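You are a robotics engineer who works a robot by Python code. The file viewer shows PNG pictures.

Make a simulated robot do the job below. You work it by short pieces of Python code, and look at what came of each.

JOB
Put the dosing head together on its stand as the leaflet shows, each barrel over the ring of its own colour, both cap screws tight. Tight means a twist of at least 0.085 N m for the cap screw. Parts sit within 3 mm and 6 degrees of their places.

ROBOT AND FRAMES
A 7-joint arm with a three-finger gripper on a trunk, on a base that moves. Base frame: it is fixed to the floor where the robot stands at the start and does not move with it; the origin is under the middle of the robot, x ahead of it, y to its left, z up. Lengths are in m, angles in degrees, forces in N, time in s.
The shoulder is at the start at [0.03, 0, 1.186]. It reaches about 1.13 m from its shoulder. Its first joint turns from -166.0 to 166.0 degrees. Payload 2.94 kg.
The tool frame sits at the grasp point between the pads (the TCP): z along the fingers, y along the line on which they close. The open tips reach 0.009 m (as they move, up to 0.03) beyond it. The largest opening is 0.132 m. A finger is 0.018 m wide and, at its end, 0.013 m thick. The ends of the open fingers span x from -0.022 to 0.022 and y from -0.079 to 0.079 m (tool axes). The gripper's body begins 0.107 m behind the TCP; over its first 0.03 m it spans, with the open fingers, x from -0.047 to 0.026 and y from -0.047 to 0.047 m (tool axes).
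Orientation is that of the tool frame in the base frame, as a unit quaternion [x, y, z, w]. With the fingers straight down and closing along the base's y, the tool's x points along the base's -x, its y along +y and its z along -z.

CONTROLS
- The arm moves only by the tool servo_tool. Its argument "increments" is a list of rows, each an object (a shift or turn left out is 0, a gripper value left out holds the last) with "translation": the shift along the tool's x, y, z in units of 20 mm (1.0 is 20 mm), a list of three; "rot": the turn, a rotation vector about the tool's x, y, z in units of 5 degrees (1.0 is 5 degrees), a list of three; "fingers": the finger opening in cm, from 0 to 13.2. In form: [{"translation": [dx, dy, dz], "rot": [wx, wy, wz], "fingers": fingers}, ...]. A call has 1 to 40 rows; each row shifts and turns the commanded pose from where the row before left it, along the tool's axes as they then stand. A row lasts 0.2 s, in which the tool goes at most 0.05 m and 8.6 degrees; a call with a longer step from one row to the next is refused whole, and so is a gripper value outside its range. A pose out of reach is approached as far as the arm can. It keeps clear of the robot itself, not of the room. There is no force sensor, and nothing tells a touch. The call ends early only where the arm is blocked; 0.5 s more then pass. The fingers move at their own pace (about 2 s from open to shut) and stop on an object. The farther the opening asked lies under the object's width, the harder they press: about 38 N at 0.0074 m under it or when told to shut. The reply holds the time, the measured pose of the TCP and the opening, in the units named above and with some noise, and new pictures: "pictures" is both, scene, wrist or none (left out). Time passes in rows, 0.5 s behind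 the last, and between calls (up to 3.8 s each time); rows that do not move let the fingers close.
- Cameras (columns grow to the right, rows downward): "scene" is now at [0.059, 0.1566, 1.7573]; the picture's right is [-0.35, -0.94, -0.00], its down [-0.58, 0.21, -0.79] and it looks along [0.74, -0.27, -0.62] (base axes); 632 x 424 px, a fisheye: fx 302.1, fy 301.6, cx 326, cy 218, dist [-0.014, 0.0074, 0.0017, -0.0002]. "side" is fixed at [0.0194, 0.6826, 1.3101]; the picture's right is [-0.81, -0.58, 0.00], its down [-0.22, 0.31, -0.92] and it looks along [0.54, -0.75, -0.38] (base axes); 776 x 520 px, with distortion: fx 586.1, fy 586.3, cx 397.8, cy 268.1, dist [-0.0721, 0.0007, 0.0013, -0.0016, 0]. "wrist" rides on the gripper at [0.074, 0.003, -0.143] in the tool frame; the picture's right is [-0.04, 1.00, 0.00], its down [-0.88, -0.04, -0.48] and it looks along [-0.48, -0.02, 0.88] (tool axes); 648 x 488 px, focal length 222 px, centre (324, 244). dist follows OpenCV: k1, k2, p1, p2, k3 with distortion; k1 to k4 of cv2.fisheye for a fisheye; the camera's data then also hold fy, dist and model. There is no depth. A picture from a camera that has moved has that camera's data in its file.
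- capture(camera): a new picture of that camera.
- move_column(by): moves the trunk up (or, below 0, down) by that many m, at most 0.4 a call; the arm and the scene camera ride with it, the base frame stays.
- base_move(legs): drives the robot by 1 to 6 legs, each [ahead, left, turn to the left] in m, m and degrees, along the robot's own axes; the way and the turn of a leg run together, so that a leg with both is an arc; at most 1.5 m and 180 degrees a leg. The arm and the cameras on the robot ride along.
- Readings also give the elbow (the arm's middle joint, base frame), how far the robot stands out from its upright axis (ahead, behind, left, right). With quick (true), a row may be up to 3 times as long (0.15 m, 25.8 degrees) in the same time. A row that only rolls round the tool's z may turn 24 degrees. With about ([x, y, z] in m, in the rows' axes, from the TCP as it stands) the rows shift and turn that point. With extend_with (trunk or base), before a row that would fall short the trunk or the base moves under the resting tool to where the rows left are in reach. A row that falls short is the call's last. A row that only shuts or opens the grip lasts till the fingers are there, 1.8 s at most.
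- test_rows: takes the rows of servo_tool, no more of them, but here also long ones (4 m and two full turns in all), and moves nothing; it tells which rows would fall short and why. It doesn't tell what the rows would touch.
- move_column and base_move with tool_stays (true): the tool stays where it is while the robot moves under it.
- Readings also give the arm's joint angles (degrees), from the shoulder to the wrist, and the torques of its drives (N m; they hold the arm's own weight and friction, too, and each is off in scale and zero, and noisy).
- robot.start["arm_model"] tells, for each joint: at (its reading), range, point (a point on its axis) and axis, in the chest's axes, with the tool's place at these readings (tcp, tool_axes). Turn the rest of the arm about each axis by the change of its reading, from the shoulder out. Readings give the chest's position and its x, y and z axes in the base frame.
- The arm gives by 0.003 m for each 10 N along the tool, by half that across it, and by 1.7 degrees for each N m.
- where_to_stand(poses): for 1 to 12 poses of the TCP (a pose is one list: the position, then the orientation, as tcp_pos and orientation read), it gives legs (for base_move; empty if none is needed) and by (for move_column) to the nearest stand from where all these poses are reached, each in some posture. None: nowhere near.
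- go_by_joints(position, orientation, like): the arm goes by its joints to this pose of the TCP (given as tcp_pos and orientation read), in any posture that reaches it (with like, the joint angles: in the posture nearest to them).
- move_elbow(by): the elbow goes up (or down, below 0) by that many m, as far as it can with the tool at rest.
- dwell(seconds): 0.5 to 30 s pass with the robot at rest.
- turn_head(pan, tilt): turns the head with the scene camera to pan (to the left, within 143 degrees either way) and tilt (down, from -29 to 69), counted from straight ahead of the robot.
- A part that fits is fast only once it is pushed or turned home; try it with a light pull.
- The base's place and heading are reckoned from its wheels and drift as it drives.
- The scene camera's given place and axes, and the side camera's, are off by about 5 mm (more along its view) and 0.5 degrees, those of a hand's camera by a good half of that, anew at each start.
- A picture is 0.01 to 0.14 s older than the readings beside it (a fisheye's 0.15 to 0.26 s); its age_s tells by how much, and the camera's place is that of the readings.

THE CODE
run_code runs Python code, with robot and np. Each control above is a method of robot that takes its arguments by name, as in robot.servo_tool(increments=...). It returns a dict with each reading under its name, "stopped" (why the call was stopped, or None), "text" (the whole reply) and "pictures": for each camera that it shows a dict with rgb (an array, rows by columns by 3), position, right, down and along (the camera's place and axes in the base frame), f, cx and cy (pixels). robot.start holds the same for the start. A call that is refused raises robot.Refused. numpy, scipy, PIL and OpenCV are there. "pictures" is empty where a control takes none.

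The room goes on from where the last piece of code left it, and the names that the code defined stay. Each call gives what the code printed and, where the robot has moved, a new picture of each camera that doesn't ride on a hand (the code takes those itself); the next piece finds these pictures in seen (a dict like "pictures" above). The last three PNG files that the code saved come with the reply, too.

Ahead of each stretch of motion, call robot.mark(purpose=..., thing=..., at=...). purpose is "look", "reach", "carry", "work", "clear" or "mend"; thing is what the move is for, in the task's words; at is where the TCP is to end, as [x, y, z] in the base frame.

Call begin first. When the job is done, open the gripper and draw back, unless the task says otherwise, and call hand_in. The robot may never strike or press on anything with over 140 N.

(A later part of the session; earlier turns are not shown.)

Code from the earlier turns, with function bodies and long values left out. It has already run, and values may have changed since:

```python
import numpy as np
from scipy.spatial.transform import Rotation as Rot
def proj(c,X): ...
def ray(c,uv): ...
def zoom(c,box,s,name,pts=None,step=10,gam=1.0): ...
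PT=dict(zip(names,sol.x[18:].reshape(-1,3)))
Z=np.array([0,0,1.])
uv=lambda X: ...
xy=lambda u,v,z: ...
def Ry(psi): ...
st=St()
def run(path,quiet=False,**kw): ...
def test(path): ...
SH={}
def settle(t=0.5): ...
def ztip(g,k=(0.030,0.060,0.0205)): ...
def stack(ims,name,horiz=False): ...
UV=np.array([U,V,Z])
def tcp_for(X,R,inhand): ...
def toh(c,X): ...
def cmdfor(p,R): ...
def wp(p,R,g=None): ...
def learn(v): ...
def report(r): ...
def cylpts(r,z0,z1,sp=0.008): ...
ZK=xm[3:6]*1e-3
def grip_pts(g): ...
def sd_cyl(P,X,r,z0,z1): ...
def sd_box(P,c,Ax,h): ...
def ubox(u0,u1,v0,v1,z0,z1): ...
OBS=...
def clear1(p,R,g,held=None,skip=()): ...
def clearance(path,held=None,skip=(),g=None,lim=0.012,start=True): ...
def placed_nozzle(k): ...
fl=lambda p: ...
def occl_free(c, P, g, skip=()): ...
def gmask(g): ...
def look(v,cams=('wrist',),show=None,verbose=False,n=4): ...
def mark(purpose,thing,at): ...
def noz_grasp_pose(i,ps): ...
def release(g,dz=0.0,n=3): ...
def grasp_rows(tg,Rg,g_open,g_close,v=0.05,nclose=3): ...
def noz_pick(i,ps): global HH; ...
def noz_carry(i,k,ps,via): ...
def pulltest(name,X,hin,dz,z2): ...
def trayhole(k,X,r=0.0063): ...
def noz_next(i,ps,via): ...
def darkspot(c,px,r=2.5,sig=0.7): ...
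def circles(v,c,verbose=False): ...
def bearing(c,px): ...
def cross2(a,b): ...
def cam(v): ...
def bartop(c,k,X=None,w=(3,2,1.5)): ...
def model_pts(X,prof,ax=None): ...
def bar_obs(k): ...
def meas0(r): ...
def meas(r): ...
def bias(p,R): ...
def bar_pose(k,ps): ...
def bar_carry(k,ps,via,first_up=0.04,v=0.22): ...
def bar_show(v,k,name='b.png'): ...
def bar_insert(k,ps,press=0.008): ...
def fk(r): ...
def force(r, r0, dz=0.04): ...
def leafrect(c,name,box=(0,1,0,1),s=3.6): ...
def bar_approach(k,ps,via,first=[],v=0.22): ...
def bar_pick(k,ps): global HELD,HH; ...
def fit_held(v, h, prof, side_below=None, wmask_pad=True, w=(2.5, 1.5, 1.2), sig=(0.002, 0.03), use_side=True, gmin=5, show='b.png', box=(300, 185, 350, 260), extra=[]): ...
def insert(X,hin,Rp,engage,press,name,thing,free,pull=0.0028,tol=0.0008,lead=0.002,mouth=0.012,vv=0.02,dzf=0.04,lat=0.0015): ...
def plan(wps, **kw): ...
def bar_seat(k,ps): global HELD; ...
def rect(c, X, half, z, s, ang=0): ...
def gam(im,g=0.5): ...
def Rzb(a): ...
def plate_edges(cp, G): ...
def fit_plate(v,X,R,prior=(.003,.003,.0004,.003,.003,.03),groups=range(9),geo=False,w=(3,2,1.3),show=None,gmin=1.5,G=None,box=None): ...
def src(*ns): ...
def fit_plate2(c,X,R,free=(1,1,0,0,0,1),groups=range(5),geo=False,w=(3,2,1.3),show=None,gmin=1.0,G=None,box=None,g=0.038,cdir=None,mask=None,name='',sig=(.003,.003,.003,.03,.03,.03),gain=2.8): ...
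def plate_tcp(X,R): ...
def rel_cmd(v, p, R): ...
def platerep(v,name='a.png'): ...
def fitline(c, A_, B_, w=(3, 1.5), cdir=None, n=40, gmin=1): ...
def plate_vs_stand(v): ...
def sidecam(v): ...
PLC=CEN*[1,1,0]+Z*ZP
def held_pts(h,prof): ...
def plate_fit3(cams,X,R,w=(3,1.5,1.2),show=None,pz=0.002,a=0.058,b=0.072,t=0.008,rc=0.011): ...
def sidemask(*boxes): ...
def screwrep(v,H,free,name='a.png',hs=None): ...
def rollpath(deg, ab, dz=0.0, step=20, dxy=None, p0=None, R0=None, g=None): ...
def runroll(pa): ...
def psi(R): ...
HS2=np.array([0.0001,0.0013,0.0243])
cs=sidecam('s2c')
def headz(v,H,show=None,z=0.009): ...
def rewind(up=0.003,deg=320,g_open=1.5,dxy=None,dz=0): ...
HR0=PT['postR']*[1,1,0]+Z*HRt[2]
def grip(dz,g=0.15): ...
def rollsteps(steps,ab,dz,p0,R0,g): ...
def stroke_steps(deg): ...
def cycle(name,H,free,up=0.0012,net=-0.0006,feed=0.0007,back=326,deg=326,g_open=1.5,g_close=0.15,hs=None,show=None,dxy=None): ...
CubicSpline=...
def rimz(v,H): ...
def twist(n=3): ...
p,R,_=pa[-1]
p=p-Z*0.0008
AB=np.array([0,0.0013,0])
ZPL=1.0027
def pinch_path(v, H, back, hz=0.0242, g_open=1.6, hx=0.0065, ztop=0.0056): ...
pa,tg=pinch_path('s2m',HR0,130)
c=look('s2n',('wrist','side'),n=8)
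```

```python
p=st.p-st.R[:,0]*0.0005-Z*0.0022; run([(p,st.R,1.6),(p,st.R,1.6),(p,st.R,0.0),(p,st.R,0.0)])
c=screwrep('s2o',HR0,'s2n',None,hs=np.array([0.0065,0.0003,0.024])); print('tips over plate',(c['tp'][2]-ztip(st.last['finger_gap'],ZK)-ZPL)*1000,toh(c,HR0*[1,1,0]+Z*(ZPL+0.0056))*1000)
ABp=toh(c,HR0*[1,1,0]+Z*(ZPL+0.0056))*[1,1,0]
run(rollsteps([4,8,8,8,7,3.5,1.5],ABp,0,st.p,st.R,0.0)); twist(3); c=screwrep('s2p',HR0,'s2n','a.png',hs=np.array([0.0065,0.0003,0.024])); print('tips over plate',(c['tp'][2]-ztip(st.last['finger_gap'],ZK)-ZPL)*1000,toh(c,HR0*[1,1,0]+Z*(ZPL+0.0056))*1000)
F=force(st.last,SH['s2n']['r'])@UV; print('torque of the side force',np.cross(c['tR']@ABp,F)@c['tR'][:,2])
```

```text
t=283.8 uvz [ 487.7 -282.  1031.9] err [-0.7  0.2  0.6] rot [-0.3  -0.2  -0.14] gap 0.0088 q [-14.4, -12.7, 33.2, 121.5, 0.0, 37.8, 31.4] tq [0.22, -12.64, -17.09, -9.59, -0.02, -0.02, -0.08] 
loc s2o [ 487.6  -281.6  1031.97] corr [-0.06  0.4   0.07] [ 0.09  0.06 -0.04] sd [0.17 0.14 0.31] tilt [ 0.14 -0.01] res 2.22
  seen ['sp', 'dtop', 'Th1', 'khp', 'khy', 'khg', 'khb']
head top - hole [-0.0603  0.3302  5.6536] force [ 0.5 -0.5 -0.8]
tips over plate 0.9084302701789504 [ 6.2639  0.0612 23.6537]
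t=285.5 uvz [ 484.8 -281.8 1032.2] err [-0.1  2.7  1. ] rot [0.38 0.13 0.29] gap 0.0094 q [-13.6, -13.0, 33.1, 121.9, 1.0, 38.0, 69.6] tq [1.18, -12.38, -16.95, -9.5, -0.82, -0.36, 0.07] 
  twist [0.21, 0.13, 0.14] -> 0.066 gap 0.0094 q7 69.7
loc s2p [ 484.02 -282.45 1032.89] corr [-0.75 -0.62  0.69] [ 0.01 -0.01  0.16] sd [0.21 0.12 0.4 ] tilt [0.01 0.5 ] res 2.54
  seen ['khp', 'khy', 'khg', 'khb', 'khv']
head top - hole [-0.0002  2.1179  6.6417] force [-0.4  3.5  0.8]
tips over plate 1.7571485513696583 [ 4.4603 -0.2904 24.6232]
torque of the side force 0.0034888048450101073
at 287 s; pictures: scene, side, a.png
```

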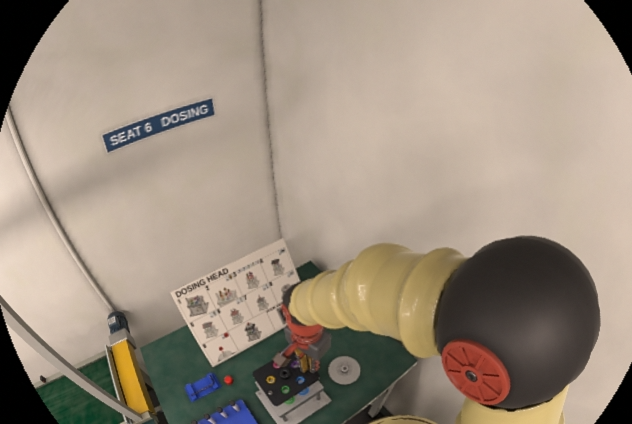

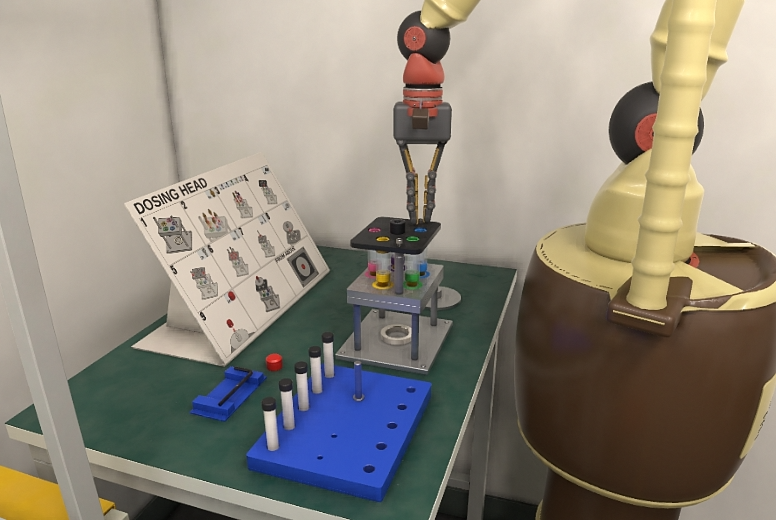

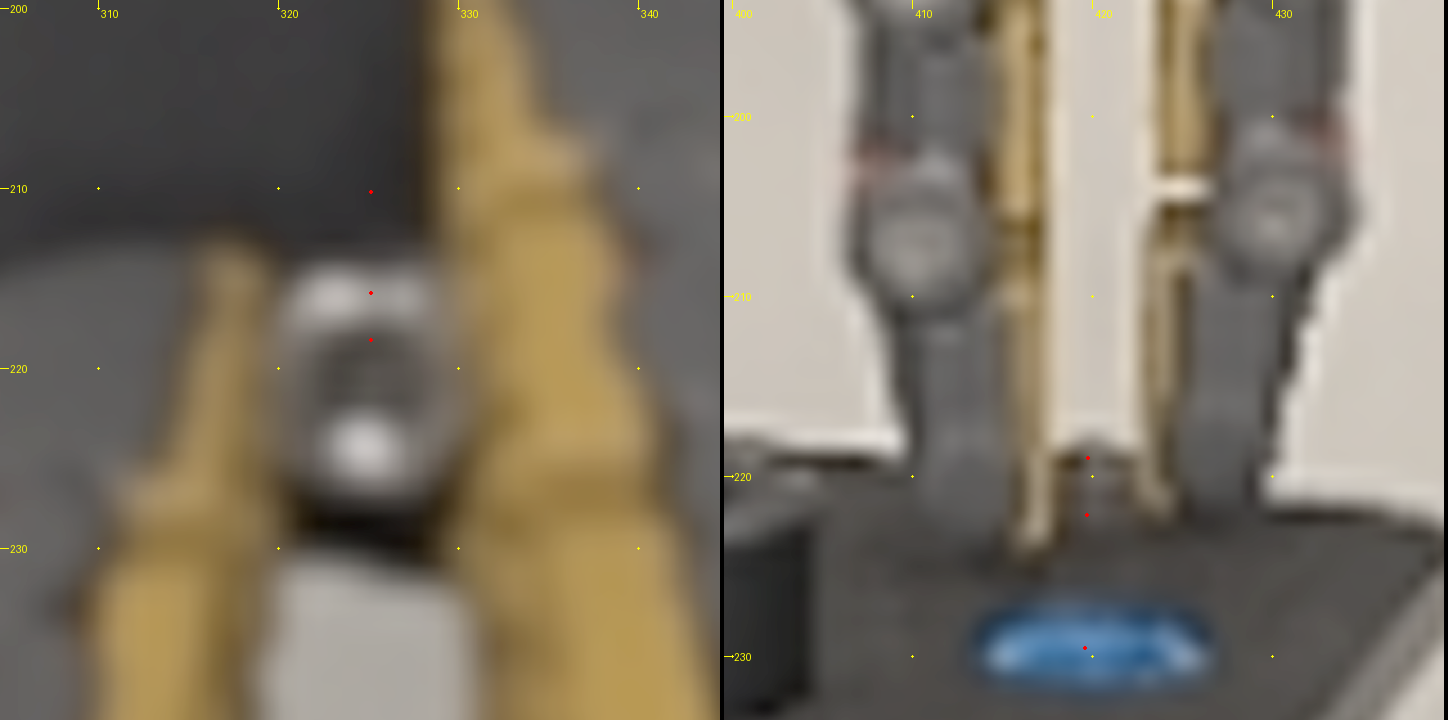

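```python
hx=np.array([0.0065,0.0003,0.024])
def step(name,H,free,deg,ab,n=2,dx=0.0):
    k=max(2,int(np.ceil(deg/2.5))); pa=rollsteps([deg/(k-0.5)]*(k-1)+[deg/(k-0.5)/2],ab,0,st.p,st.R,st.g); pa=[(p+R[:,0]*dx*(i+1)/len(pa),R,g) for i,(p,R,g) in enumerate(pa)]
    run(pa,quiet=True); t0=st.last['joint torques'][6]; t=twist(n); c=look(name,('wrist',),n=3); h=toh(c,H*[1,1,0]+Z*(ZPL+0.0056)); F=force(st.last,SH[free]['r'])
    print('  first',t0,'head in hand',np.round(h*1000,2),'force',F,'side torque %.3f'%(np.cross(c['tR']@(h*[1,1,0]),F@UV)@c['tR'][:,2])); return t,h
for i in range(3):
    t,h=step('s2q%d'%i,HR0,'s2n',5,ABp,dx=-0.0005)
    if t>0.17 or h[0]<0.0035: break
```

```text
twist [0.22, 0.24] -> 0.136 gap 0.0094 q7 74.5
loc s2q0 [ 483.55 -282.19 1032.99] corr [-0.8  -1.32  0.89] [ 0.01 -0.01  0.11] sd [0.18 0.12 0.4 ] tilt [-0.04  0.58] res 2.62
  seen ['khp', 'khy', 'khg', 'khb', 'khv']
  first -0.12 head in hand [ 4.02 -0.26 24.73] force [-0.9  9.5  1.7] side torque 0.006
  twist [0.2, 0.12] -> 0.066 gap 0.0094 q7 78.7
loc s2q1 [ 483.25 -282.08 1032.56] corr [-0.75 -1.43  0.46] [ 0.01 -0.01  0.06] sd [0.16 0.12 0.38] tilt [-0.06  0.99] res 2.77
  seen ['khp', 'khy', 'khg', 'khb', 'khv']
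  first 0.14 head in hand [ 3.68 -0.32 24.33] force [ 0.5 11.4  1. ] side torque 0.010
  twist [0.17, 0.23] -> 0.106 gap 0.0088 q7 83.4
loc s2q2 [ 482.86 -281.52 1033.18] corr [-0.51 -0.54  0.18] [0.01 0.   0.07] sd [0.15 0.11 0.32] tilt [-0.14  0.76] res 2.78
  seen ['khp', 'khy', 'khg', 'khb', 'khv']
  first 0.0 head in hand [ 3.16 -0.23 24.93] force [-0.3 17.9  1.7] side torque 0.004
at 292 s; pictures: scene, side
```

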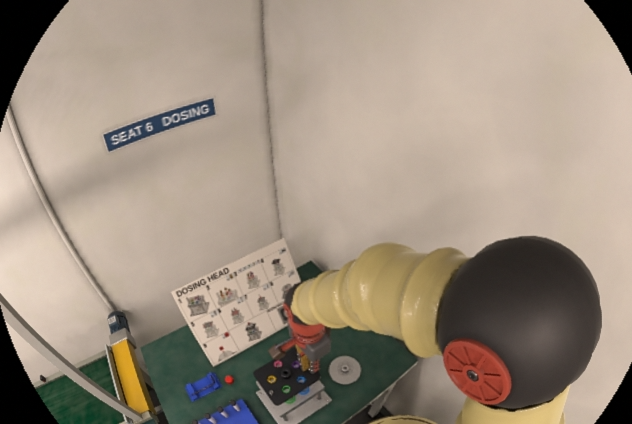

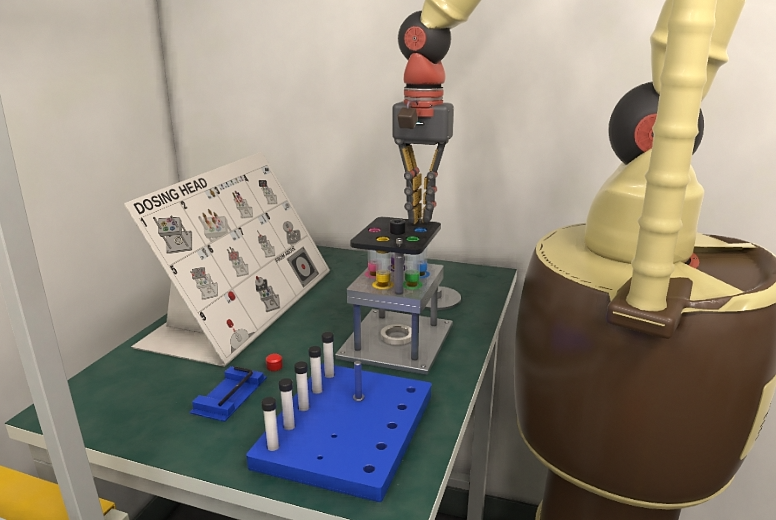

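```python
Xc=st.p+st.R@(ABp+[0.0015,0,0]); ab0=ABp+[0.0015,0,0]; pa=[]
for t in (0.2,0.45,0.7,0.9,1.0):
    R=st.R@Rot.from_euler('z',15*t,degrees=True).as_matrix(); pa.append((Xc+Z*0.0005*t-R@(ab0+(AB-ab0)*t),R,0.0))
pa+=rollsteps([6,7,7,5,3,1.5,0.7],AB,0,pa[-1][0],pa[-1][1],0.0)
run(pa); twist(4); c=screwrep('s2r',HR0,'s2n','a.png',hs=HS2); print(toh(c,HR0*[1,1,0]+Z*(ZPL+0.0056))*1000,'tips over plate',(c['tp'][2]-ztip(st.last['finger_gap'],ZK)-ZPL)*1000)
q7=np.array([l[3]['joint angles'][6] for l in st.log]); t7=np.array([l[3]['joint torques'][6] for l in st.log]); dq=np.r_[0,np.diff(q7)]; n=88
for nm,m in (('cw',dq[:n]>10),('ccw',dq[:n]<-10),('none',np.abs(dq[:n])<=10)): print(nm,m.sum(),t7[:n][m].mean().round(3),t7[:n][m].std().round(3))
```

```text
t=294.5 uvz [ 481.6 -277.1 1033. ] err [-0.8  0.2  1.1] rot [0.09 0.38 0.26] gap 0.0031 q [-15.0, -13.3, 33.0, 122.4, 0.3, 38.1, 131.5] tq [0.48, -13.31, -18.57, -11.02, -0.34, -0.68, -0.05] 
  twist [-0.07, 0.03, 0.02, 0.01] -> -0.097 gap 0.0031 q7 131.5
loc s2r [ 481.12 -276.52 1033.05] corr [-0.37  0.41  0.15] [-0.01 -0.04  0.01] sd [0.14 0.12 0.34] tilt [-0.27  0.26] res 1.82
  seen ['dtop', 'Th1', 'Th2', 'Th3', 'khp', 'khy', 'khg', 'khb', 'khv']
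head top - hole [-0.4934  0.7946  6.4392] force [-2.3  2.5 -1.3]
[-0.1273  2.2102 24.7332] tips over plate 2.7336134431652503
cw 9 0.106 0.032
ccw 14 0.101 0.038
none 65 0.092 0.036
at 297 s; pictures: scene, side, a.png
```

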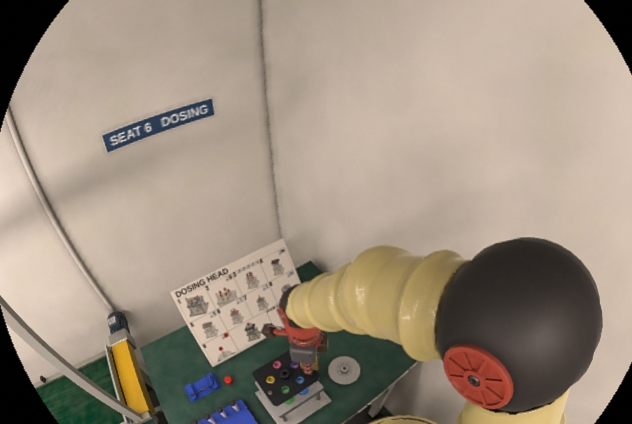

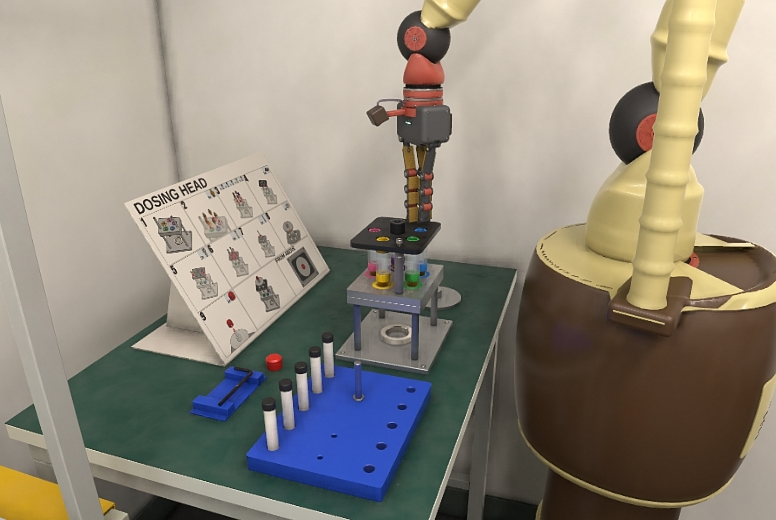

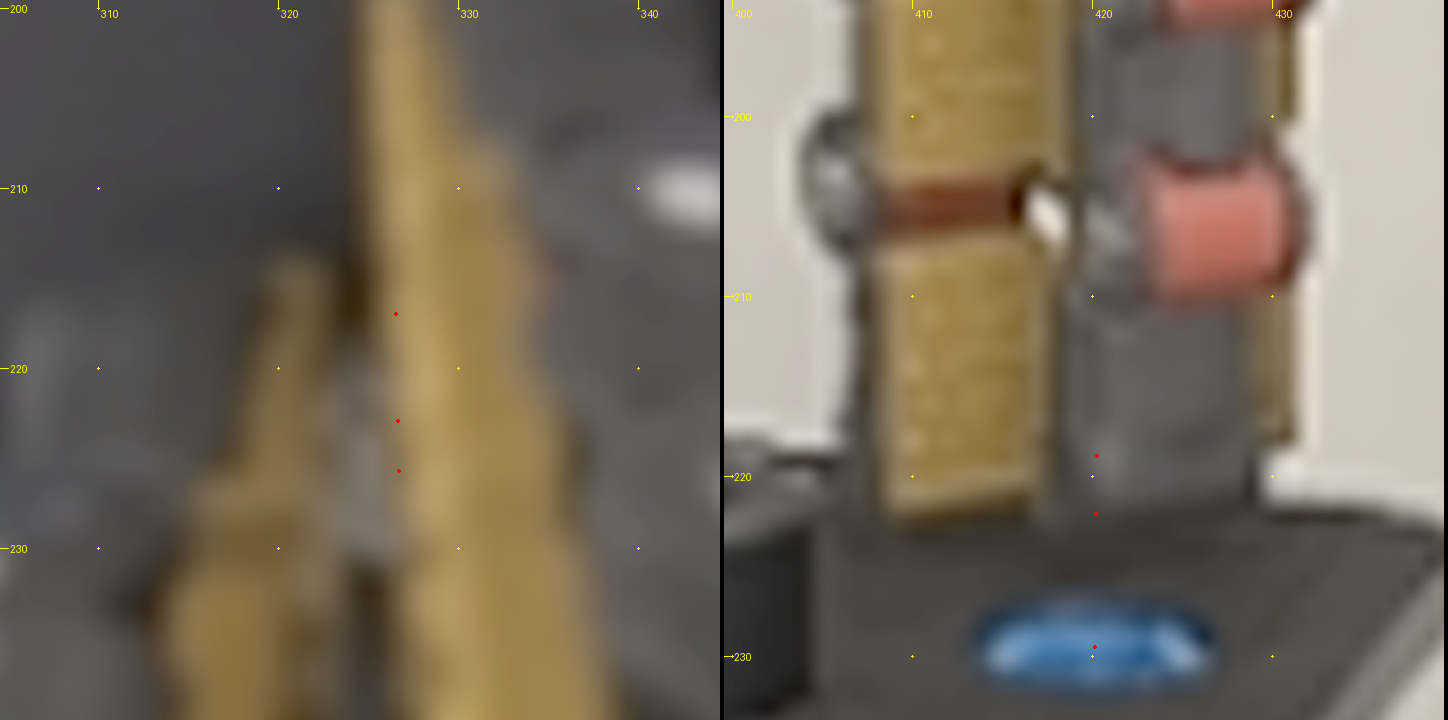

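```python
def ramp(step=0.4,nmax=5,goal=0.18,ab=None,n=2):
    out=[]
    for i in range(nmax):
        run(rollsteps([step],AB if ab is None else ab,0,st.p,st.R,st.g),quiet=True); t0=st.last['joint torques'][6]-0.094; t=twist(n); out.append((round(t0,2),round(t,3)))
        if t>=goal: break
    print(out); return out
o=ramp()
```

```text
twist [-0.05, 0.07] -> -0.084 gap 0.0 q7 131.7
  twist [0.13, 0.07] -> 0.006 gap 0.0 q7 131.4
  twist [0.05, 0.12] -> -0.009 gap 0.0 q7 132.5
  twist [0.07, 0.07] -> -0.024 gap 0.0 q7 133.3
  twist [0.09, 0.1] -> 0.001 gap 0.0 q7 133.4
[(-0.08, np.float64(-0.084)), (-0.04, np.float64(0.006)), (-0.02, np.float64(-0.009)), (-0.01, np.float64(-0.024)), (0.02, np.float64(0.001))]
at 304 s; pictures: scene, side
```

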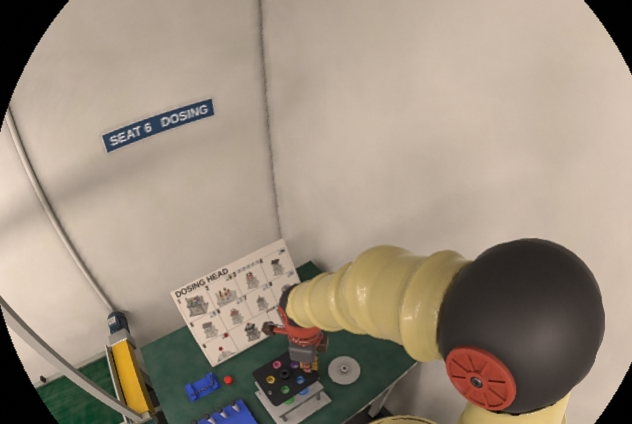

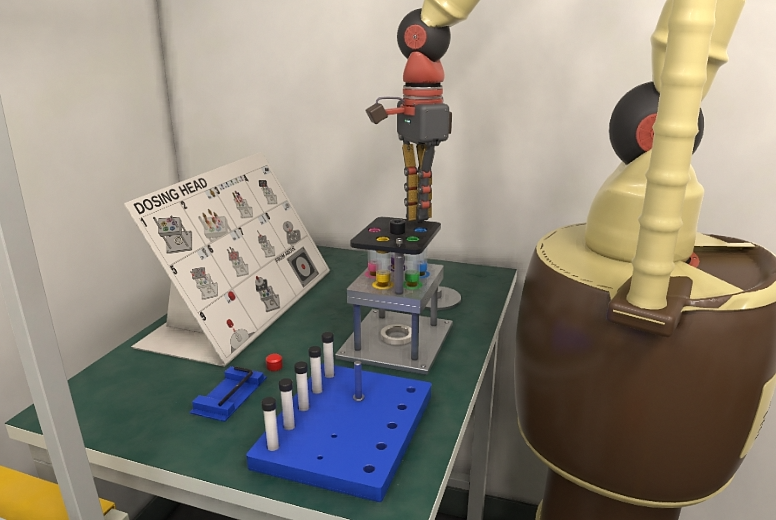

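```python
c=screwrep('s2s',HR0,'s2n','a.png',hs=HS2); print(toh(c,HR0*[1,1,0]+Z*(ZPL+0.0056))*1000,'tips over plate',(c['tp'][2]-ztip(0,ZK)-ZPL)*1000); report(st.last)
zoom(sidecam('s2s'),(385,165,455,240),16,'b.png',gam=0.7)
```

```text
loc s2s [ 482.82 -277.2  1035.75] corr [-0.15 -0.96 -0.05] [-0.   -0.01  0.02] sd [0.12 0.11 0.32] tilt [0.07 0.25] res 1.68
  seen ['dtop', 'Th1', 'Th2', 'Th3', 'khp', 'khy', 'khg', 'khb', 'khv']
head top - hole [1.3212 0.0789 9.1444] force [-0.8  0.1  5.7]
[-0.9174  0.4461 27.4424] tips over plate 5.898484609326848
t=303.7 uvz [ 483.  -276.2 1035.8] err [0.6 1.  3.8] rot [0.17 0.04 0.1 ] gap 0.0 q [-14.8, -13.4, 32.8, 122.3, 0.5, 38.2, 133.4] tq [0.03, -10.93, -15.07, -8.24, -0.15, -0.45, 0.1]
at 304 s; pictures: a.png, b.png
```

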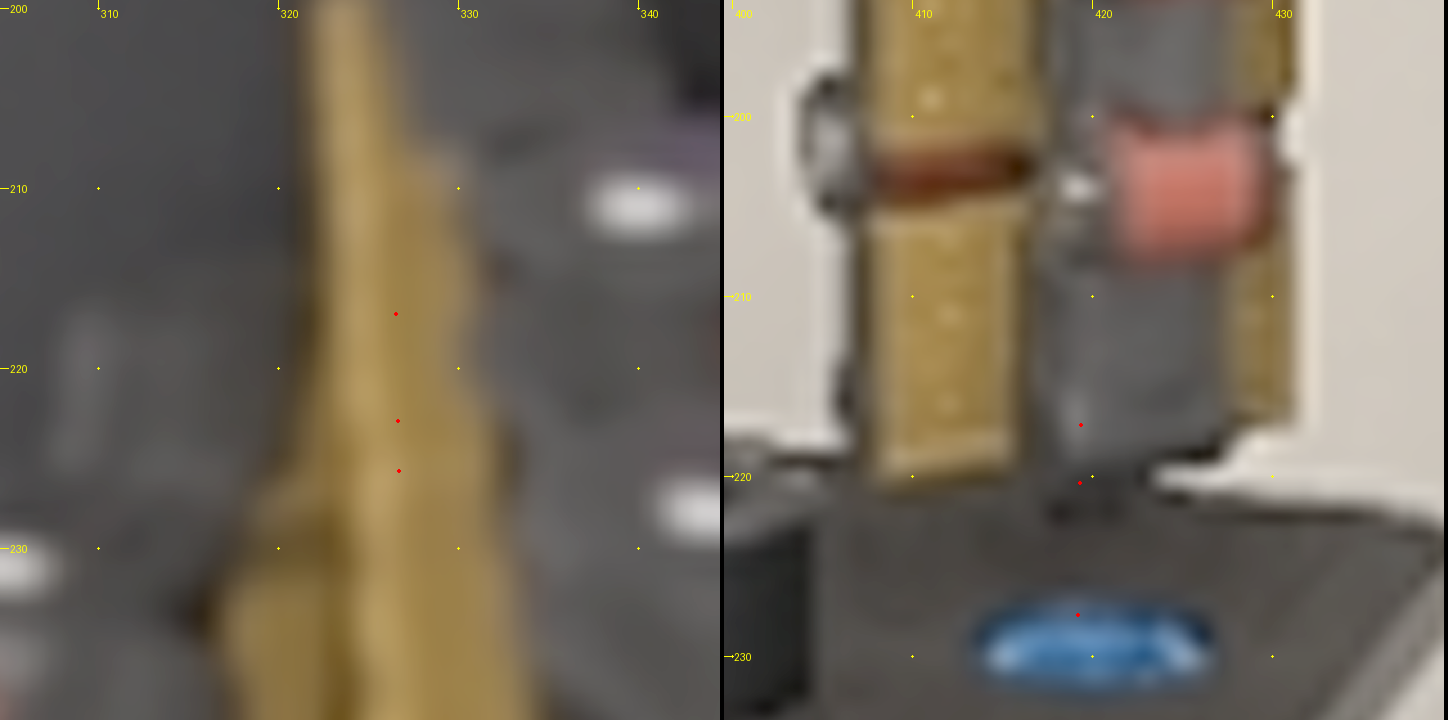

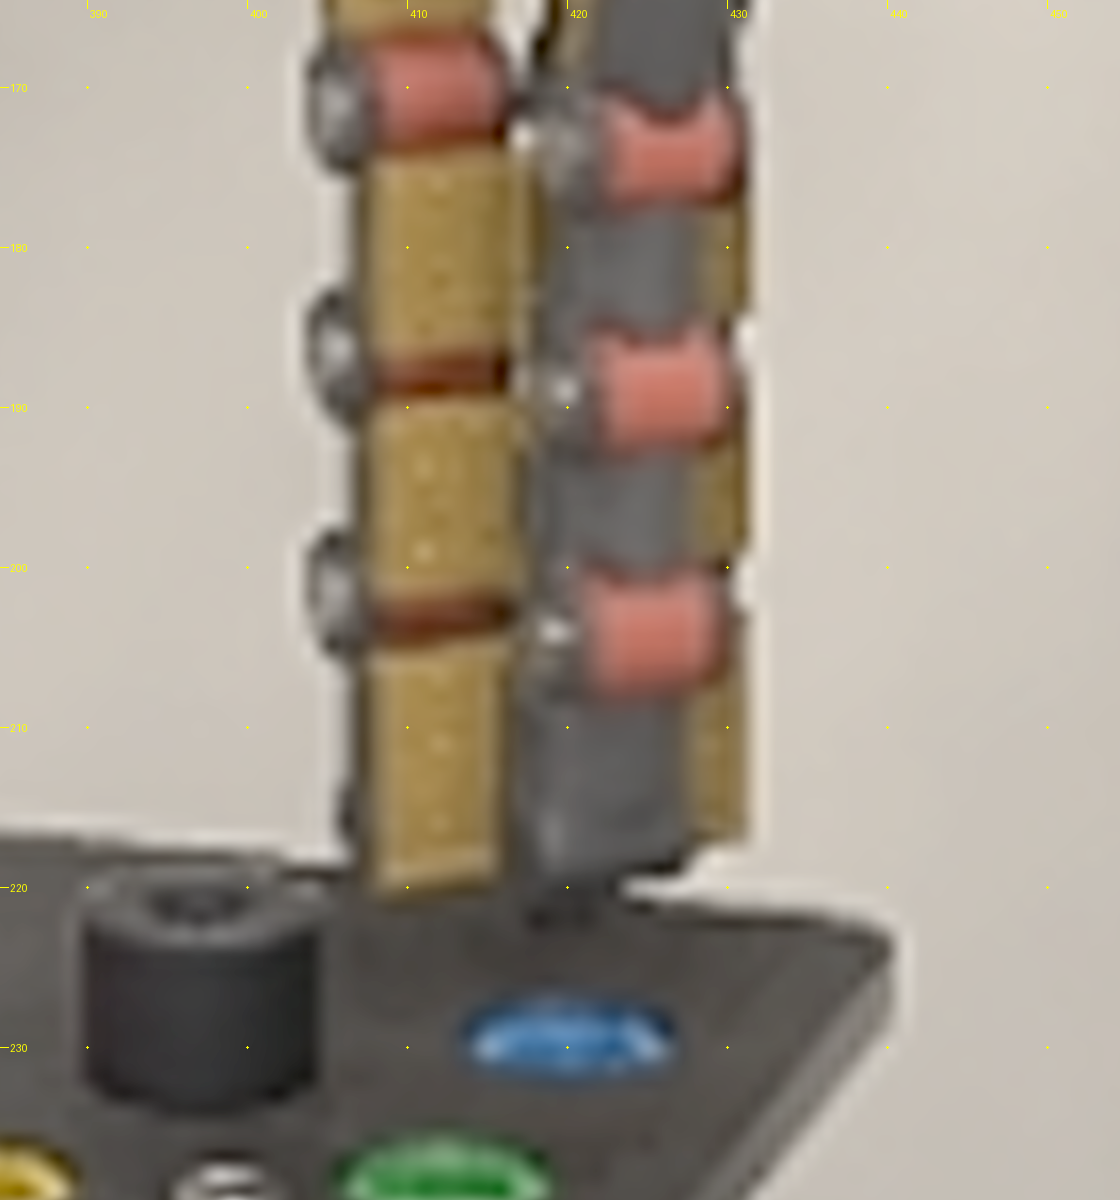

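```python
mark('mend','cap screw',HR0+Z*0.0295)
R=st.R; p=st.p+Z*0.004; pa=[(p,R,0.0),(p,R,1.5)]+rollpath(-60,AB,step=20,p0=p,R0=R,g=1.5); p,R,_=pa[-1]
pa+=plan([(p-Z*0.0048,R,1.5)],v=0.015,p0=p,R_0=R,g0=1.5); run(pa)
c=look('s2t',('wrist','side'),n=8); X=headz('s2t',HR0,'a.png',z=0.006); print(toh(c,HR0*[1,1,0]+Z*(ZPL+0.0056))*1000,'tips over plate',(c['tp'][2]-ztip(0.015,ZK)-ZPL)*1000,force(st.last,SH['s2n']['r']))
```

```text
t=306.6 uvz [ 482.1 -278.  1034. ] err [0.1 0.8 3.1] rot [-0.19  0.05  0.13] gap 0.0147 q [-14.9, -13.6, 33.1, 122.5, 0.1, 37.8, 73.6] tq [0.24, -13.05, -17.18, -9.11, -0.08, -0.19, 0.07] 
loc s2t [ 481.1  -277.94 1033.45] corr [-1.02  0.02 -0.55] [-0.01 -0.    0.14] sd [0.22 0.17 0.52] tilt [ 0.   -0.01] res 2.79
  seen ['khp', 'khg', 'khb', 'khv']
head by wrist [0.11 0.03 6.48] r 5.26 n 69 rms 0.21 in hand [-0.43  1.46 24.66]
[-0.4309  1.3453 25.1465] tips over plate 1.7358477602364975 [ 0.2 -0.2 -0.1]
at 307 s; pictures: scene, side, a.png
```

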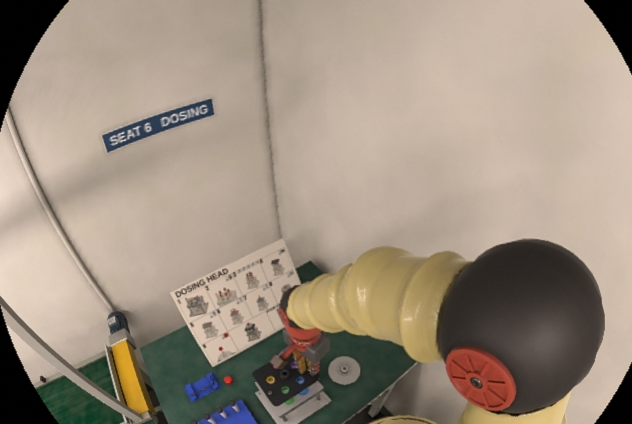

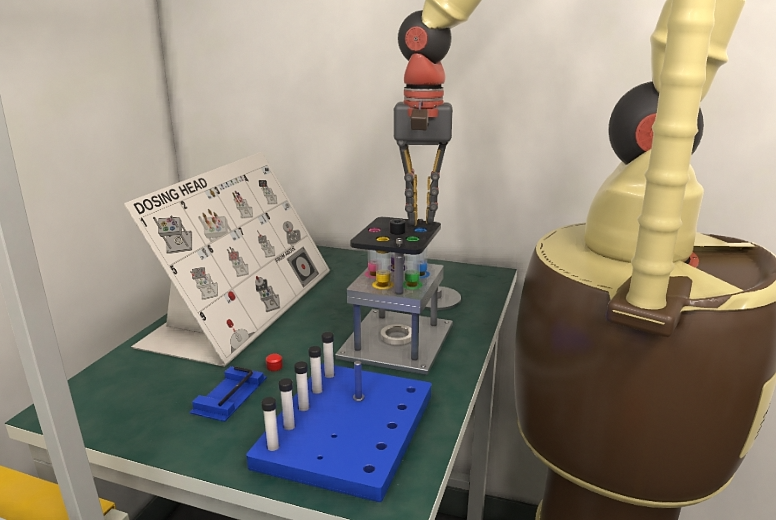

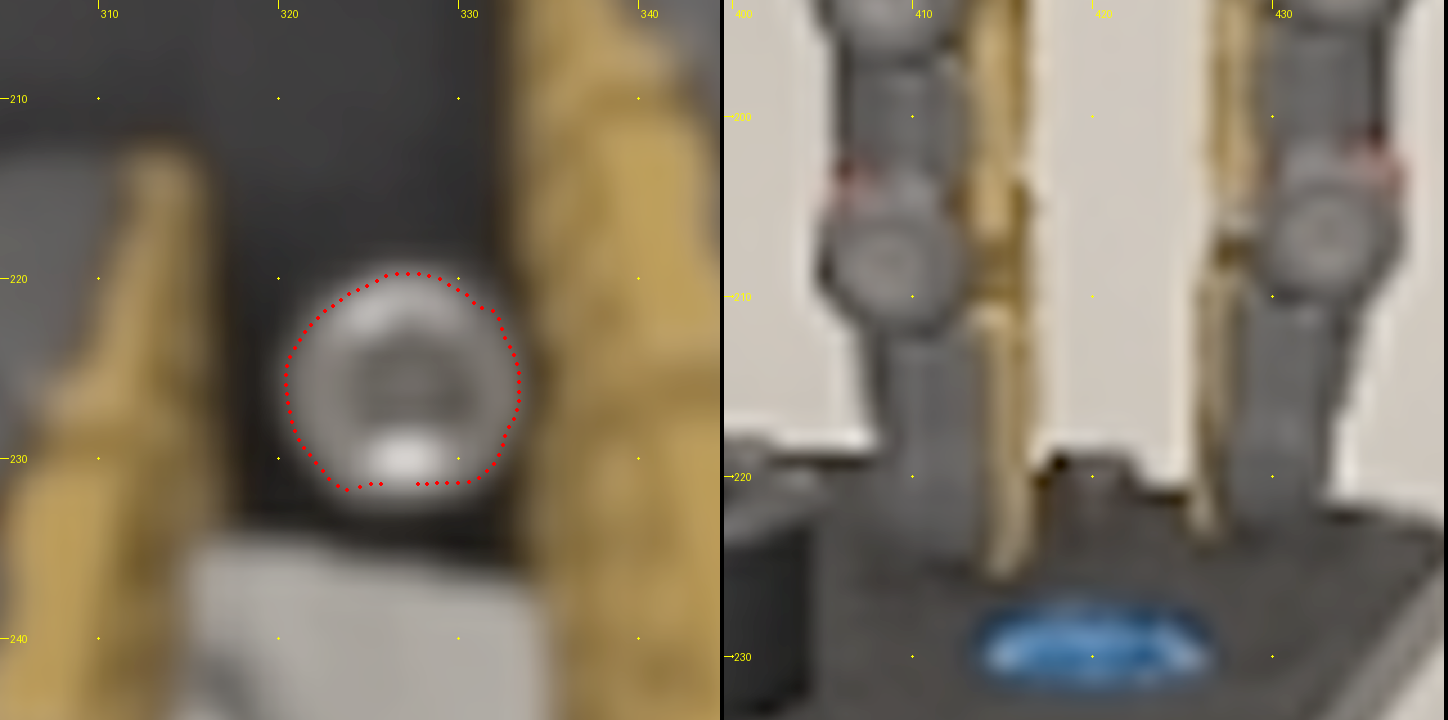

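```python
def state(name,H,free,show=None):
    c=look(name,('wrist','side'),n=4); h=toh(c,H*[1,1,0]+Z*(ZPL+0.0056)); F=force(st.last,SH[free]['r']); tip=c['tp'][2]-ztip(st.last['finger_gap'],ZK)-ZPL
    print('  head in hand',np.round(h*1000,2),'tips over plate %.2f'%(tip*1000),'force',F)
    if show:
        cs=sidecam(name); x0,y0=np.int32(proj(cs,H)[0]); stack([zoom(c,(305,205,345,245),18,None,gam=0.7),zoom(cs,(x0-20,y0-28,x0+20,y0+12),18,None,gam=0.7)],show,True)
    return c,h,F,tip
p=st.p-Z*0.0025; mark('work','cap screw',HR0+Z*0.029); run([(st.p-Z*0.0015,st.R,1.5),(p,st.R,1.5),(p,st.R,1.5),(p,st.R,0.15),(p,st.R,0.15)])
c,h,F,tip=state('s2u',HR0,'s2t','a.png')
```

```text
t=308.5 uvz [ 481.8 -278.8 1031.9] err [-0.2 -0.   3.5] rot [-0.27 -0.03  0.13] gap 0.0049 q [-14.9, -13.4, 33.3, 122.5, 0.1, 37.4, 73.8] tq [-1.32, -11.19, -15.67, -8.62, 0.1, -0.22, 0.11] 
loc s2u [ 481.22 -278.74 1031.6 ] corr [-0.63  0.07 -0.3 ] [0.   0.   0.13] sd [0.17 0.12 0.36] tilt [ 0.08 -0.08] res 2.52
  seen ['khp', 'khy', 'khg', 'khb', 'khv']
  head in hand [ 0.41  1.4  23.3 ] tips over plate 1.04 force [-0.3 -1.5  3.8]
at 309 s; pictures: scene, side, a.png
```

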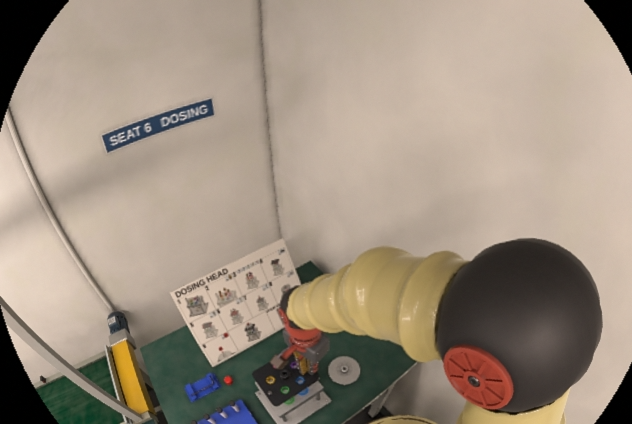

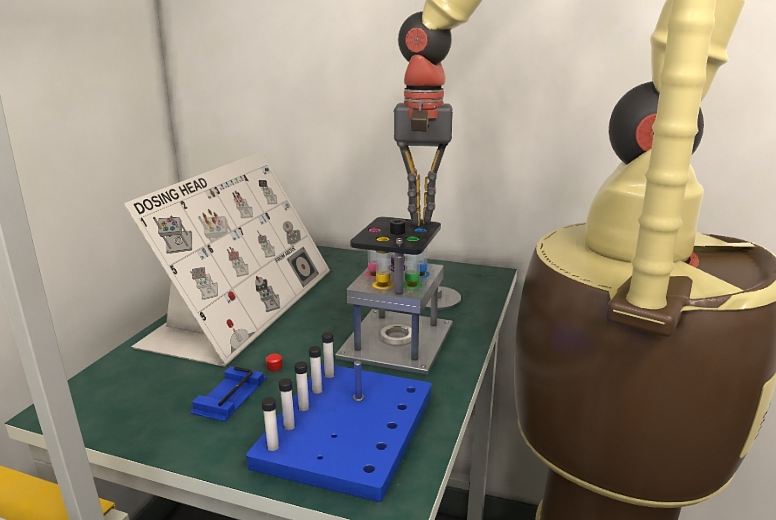

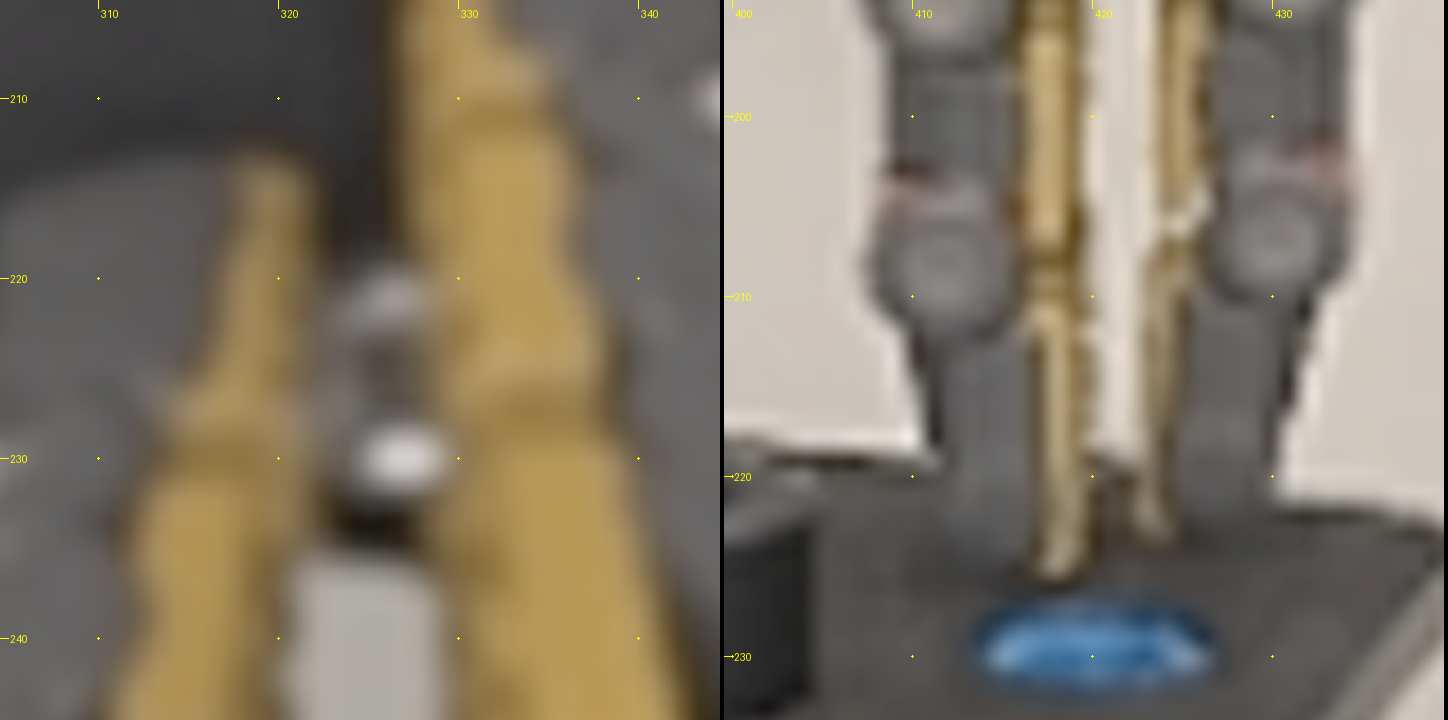

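```python
run(rollsteps([3,6,6,5,3,1.5,0.7,0.3],AB,0.0008,st.p,st.R,0.15)); twist(3); o=ramp(0.4,3,0.17); c,h,F,tip=state('s2v',HR0,'s2t','a.png')
```

```text
t=310.4 uvz [ 480.3 -277.5 1030.3] err [-1.8  0.5  1.1] rot [0.05 0.2  0.66] gap 0.0034 q [-14.8, -13.4, 33.2, 122.6, 0.3, 37.5, 98.4] tq [0.43, -13.66, -18.31, -10.72, -0.21, -1.06, 0.43] 
  twist [0.37, 0.24, 0.36] -> 0.229 gap 0.0034 q7 98.5
  twist [0.4, 0.16] -> 0.186 gap 0.0034 q7 98.8
[(0.26, np.float64(0.186))]
loc s2v [ 480.28 -277.83 1030.85] corr [-0.12 -0.41  0.45] [0.01 0.   0.05] sd [0.13 0.14 0.37] tilt [-0.18  0.31] res 2.89
  seen ['khp', 'khy', 'khg', 'khb', 'khv']
  head in hand [ 0.14  2.32 22.54] tips over plate 0.49 force [-2.3 -0.6 -1.2]
at 313 s; pictures: scene, side, a.png
```

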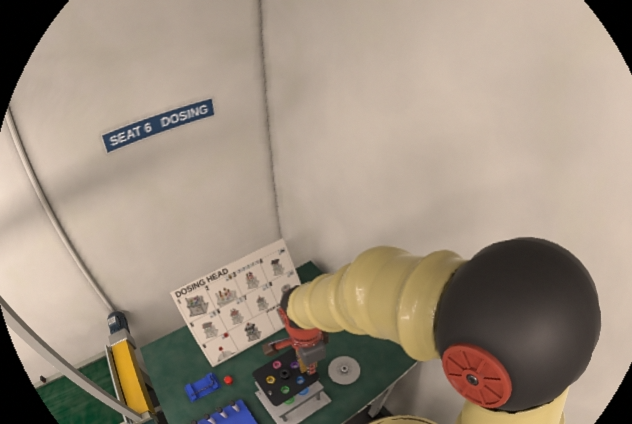

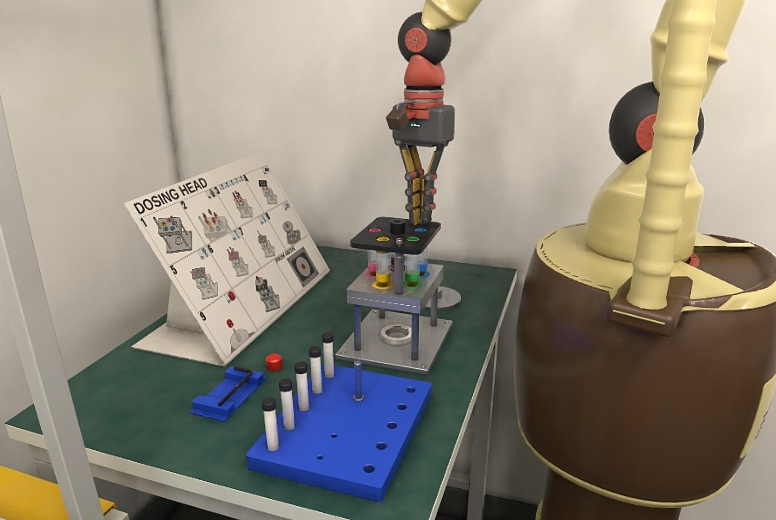

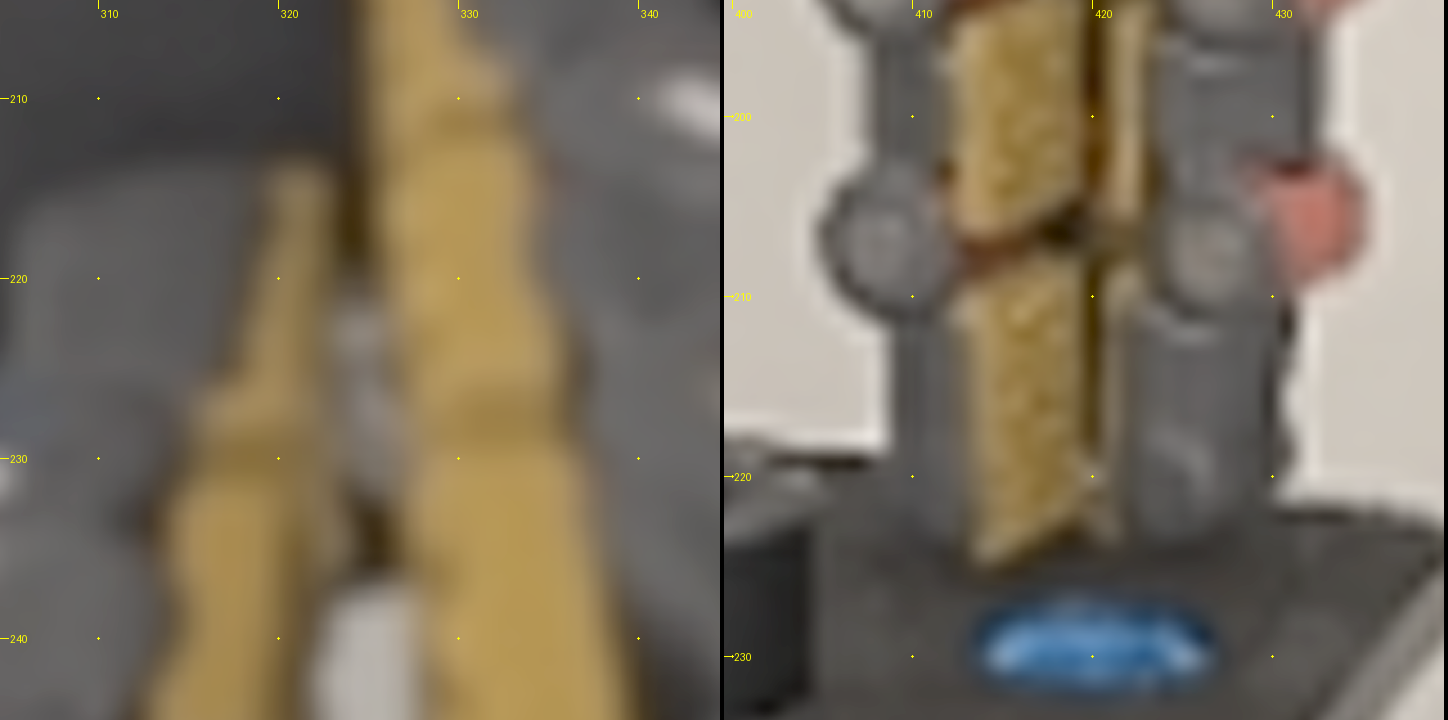

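```python
HL0=PT['postL']*[1,1,0]+Z*ZPL; OBS['scR']=('c',HR0,0.005,ZPL,ZPL+0.0057); OBS['platehub']=('c',PLC,0.013,ZPL,ZPL+0.0205); OBS['plate']=ubox(0.4466,0.5626,-0.290,-0.146,0.925,ZPL)
R=st.R; p=st.p+Z*0.001; pa0=[(p,R,1.5),(p+Z*0.001,R,1.5)]; p=p+Z*0.001
RL=Ry(75); tg=tcp_for(HL0+Z*0.0102,RL,[0,0.0013,0.0235])
pa=plan([(p+Z*0.026,Ry(-80),None),wp(xy(0.478,-0.245,1.066),Ry(-40)),wp(xy(0.478,-0.19,1.066),Ry(20)),wp(tg+Z*0.022,Ry(62)),wp(tg+Z*0.009,RL)],v=0.1,w=41,blend=0.006,p0=p,g0=1.5)
print(psi(st.R)); clearance(pa,lim=0.02,start=False); test(pa0+pa)
mark('clear','cap screw',p+Z*0.026); run(pa0,quiet=True); mark('reach','cap screw',tg); run(pa); settle()
c=look('s1g',('wrist','side'),n=8); X=headz('s1g',HL0,'a.png',z=0.010); learn('s1g'); print(toh(c,HL0+Z*0.0102)*1000)
cs=sidecam('s1g'); zoom(cs,(405,205,440,235),24,'b.png',gam=0.7,pts=proj(cs,model_pts(HR0*[1,1,0]+Z*ZPL,[(0.005,0),(0.005,0.0056)])[::4]))
```

```text
-102.46369337197093
  clearance {'scL': (np.float64(3.9), 22), 'scR': (np.float64(4.3), 0), 'plate': (np.float64(8.8), 0), 'platehub': (np.float64(13.6), 4), 'postR': (np.float64(17.0), 0)} rows 23
every row is in reach
t=316.0 uvz [ 472.  -274.6 1038.2] err [ -11.5 -116.4   -7.2] rot [  -1.85   -0.19 -148.91] gap 0.0149 q [-15.6, -13.5, 32.5, 122.6, -1.1, 40.0, 73.4] tq [-0.44, -10.14, -14.5, -7.85, 0.26, 0.02, 0.12] STOP:stopped in row 6: the arm was blocked; the commanded pose is now the measured one
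time: 316.0
tcp_pos: [0.5287, -0.1183, 1.0382]
orientation: [0.473, 0.881, -0.014, -0.005]
finger_gap: 0.0149
joint angles: [-15.6, -13.5, 32.5, 122.6, -1.1, 40.0, 73.4]
joint torques: [-0.44, -10.14, -14.5, -7.85, 0.26, 0.02, 0.12]
elbow: [0.2573, -0.1898, 1.6088]
joints allow a turn about the tool's z of: [100.0, -240.0]
trunk travel left (down, up): [-0.252, 0.288]
robot x, y, heading: [0.168, -0.2157, 0.1]
stands out: [0.428, 0.291, 0.278, 0.27]
chest position: [0.168, -0.2095, 1.1877]
chest axes: [[1.0, 0.007, 0.0001], [-0.007, 1.0, -0.0022], [-0.0001, 0.0022, 1.0]]
head pan, tilt: [-20.2, 38.1]
stopped in row 6: the arm was blocked; the commanded pose is now the measured one
Traceback (most recent call last):
  File "code123", line 7, in <module>
    mark('clear','cap screw',p+Z*0.026); run(pa0,quiet=True); mark('reach','cap screw',tg); run(pa); settle()
                                                                                            ~~~^^^^
  File "code8", line 44, in run
    print(r['text']); st.p,st.R=meas(r); raise RuntimeError('stopped')
                                         ^^^^^^^^^^^^^^^^^^^^^^^^^^^^^
RuntimeError: stopped
at 316 s; pictures: scene, side
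```

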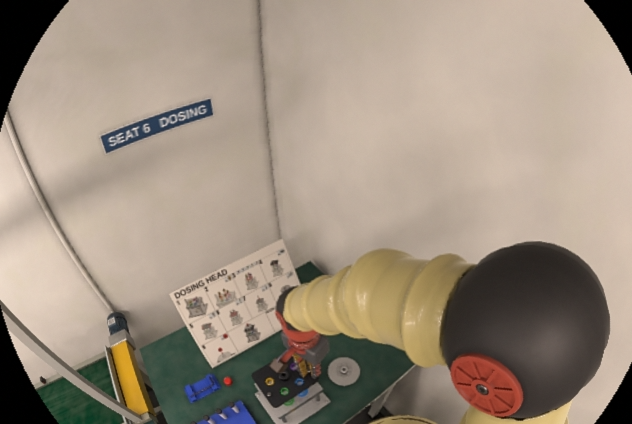

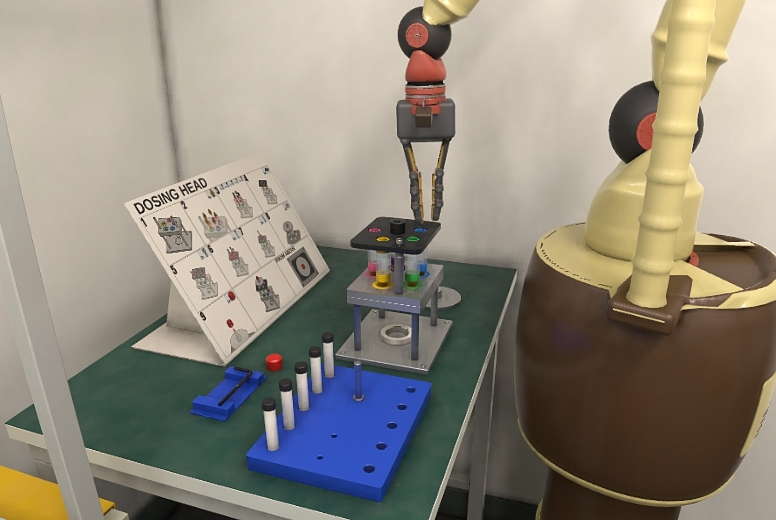

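```python
for l in st.log[-3:]: print(np.round(uv(np.array(l[3]['tcp_pos']))*1000,1),np.round(uv(l[0]+bias(l[0],l[1])[:3])*1000,1),l[3]['finger_gap'],l[3]['joint angles'],l[3]['joint torques'],force(l[3],SH['s2t']['r']))
c,h,F,tip=state('x1',HR0,'s2t'); cs=sidecam('x1')
stack([zoom(c,(295,195,365,265),12,None,gam=0.7),zoom(cs,(380,175,450,245),12,None,gam=0.7)],'a.png',True)
zoom(c,(0,40,648,440),2.2,'b.png',step=50)
Xq,Rq=plate_fit3([(c,gmask(0.015)),(cs,sidemask((400,170,448,230)))],PLC,Rzb(0.4))
```

```text
[ 477.1 -274.7 1030.4] [ 482.  -278.  1029.2] 0.0034 [-14.8, -13.2, 33.2, 122.4, 0.4, 37.7, 98.7] [0.32, -13.14, -18.47, -11.15, -0.3, -1.06, 0.35] [-2.9  1.1 -0.1]
[ 475.2 -275.4 1032.3] [ 482.  -278.  1031.2] 0.0143 [-14.7, -13.5, 33.2, 122.7, 0.5, 37.5, 99.0] [1.05, -13.58, -20.58, -14.65, -0.22, -3.03, 0.28] [-9.3  1.4  1.5]
[ 468.7 -271.8 1038.2] [ 483.5 -158.1 1045.4] 0.0149 [-15.6, -13.5, 32.5, 122.6, -1.1, 40.0, 73.4] [-0.44, -10.14, -14.5, -7.85, 0.26, 0.02, 0.12] [ 0.5 -1.7  5.6]
loc x1 [ 471.44 -277.51 1037.83] corr [-0.53 -2.95 -0.37] [-0.01 -0.    0.11] sd [0.21 0.2  0.54] tilt [-1.54 -0.73] res 2.05
  seen ['khp', 'khg', 'khb', 'khv']
  head in hand [-3.45 11.34 29.23] tips over plate 6.13 force [ 0.5 -1.7  5.6]
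plate - nominal [-0.05  0.29  0.77] angle 0.55 tilt [-0.1  -0.07] bias px [0.2  0.05] rms [0.14, 0.12] [127, 131]
   postL hole - post [-0.45 -0.09  8.42]
   postR hole - post [ 0.44 -0.03  8.28]
at 316 s; pictures: a.png, b.png
```

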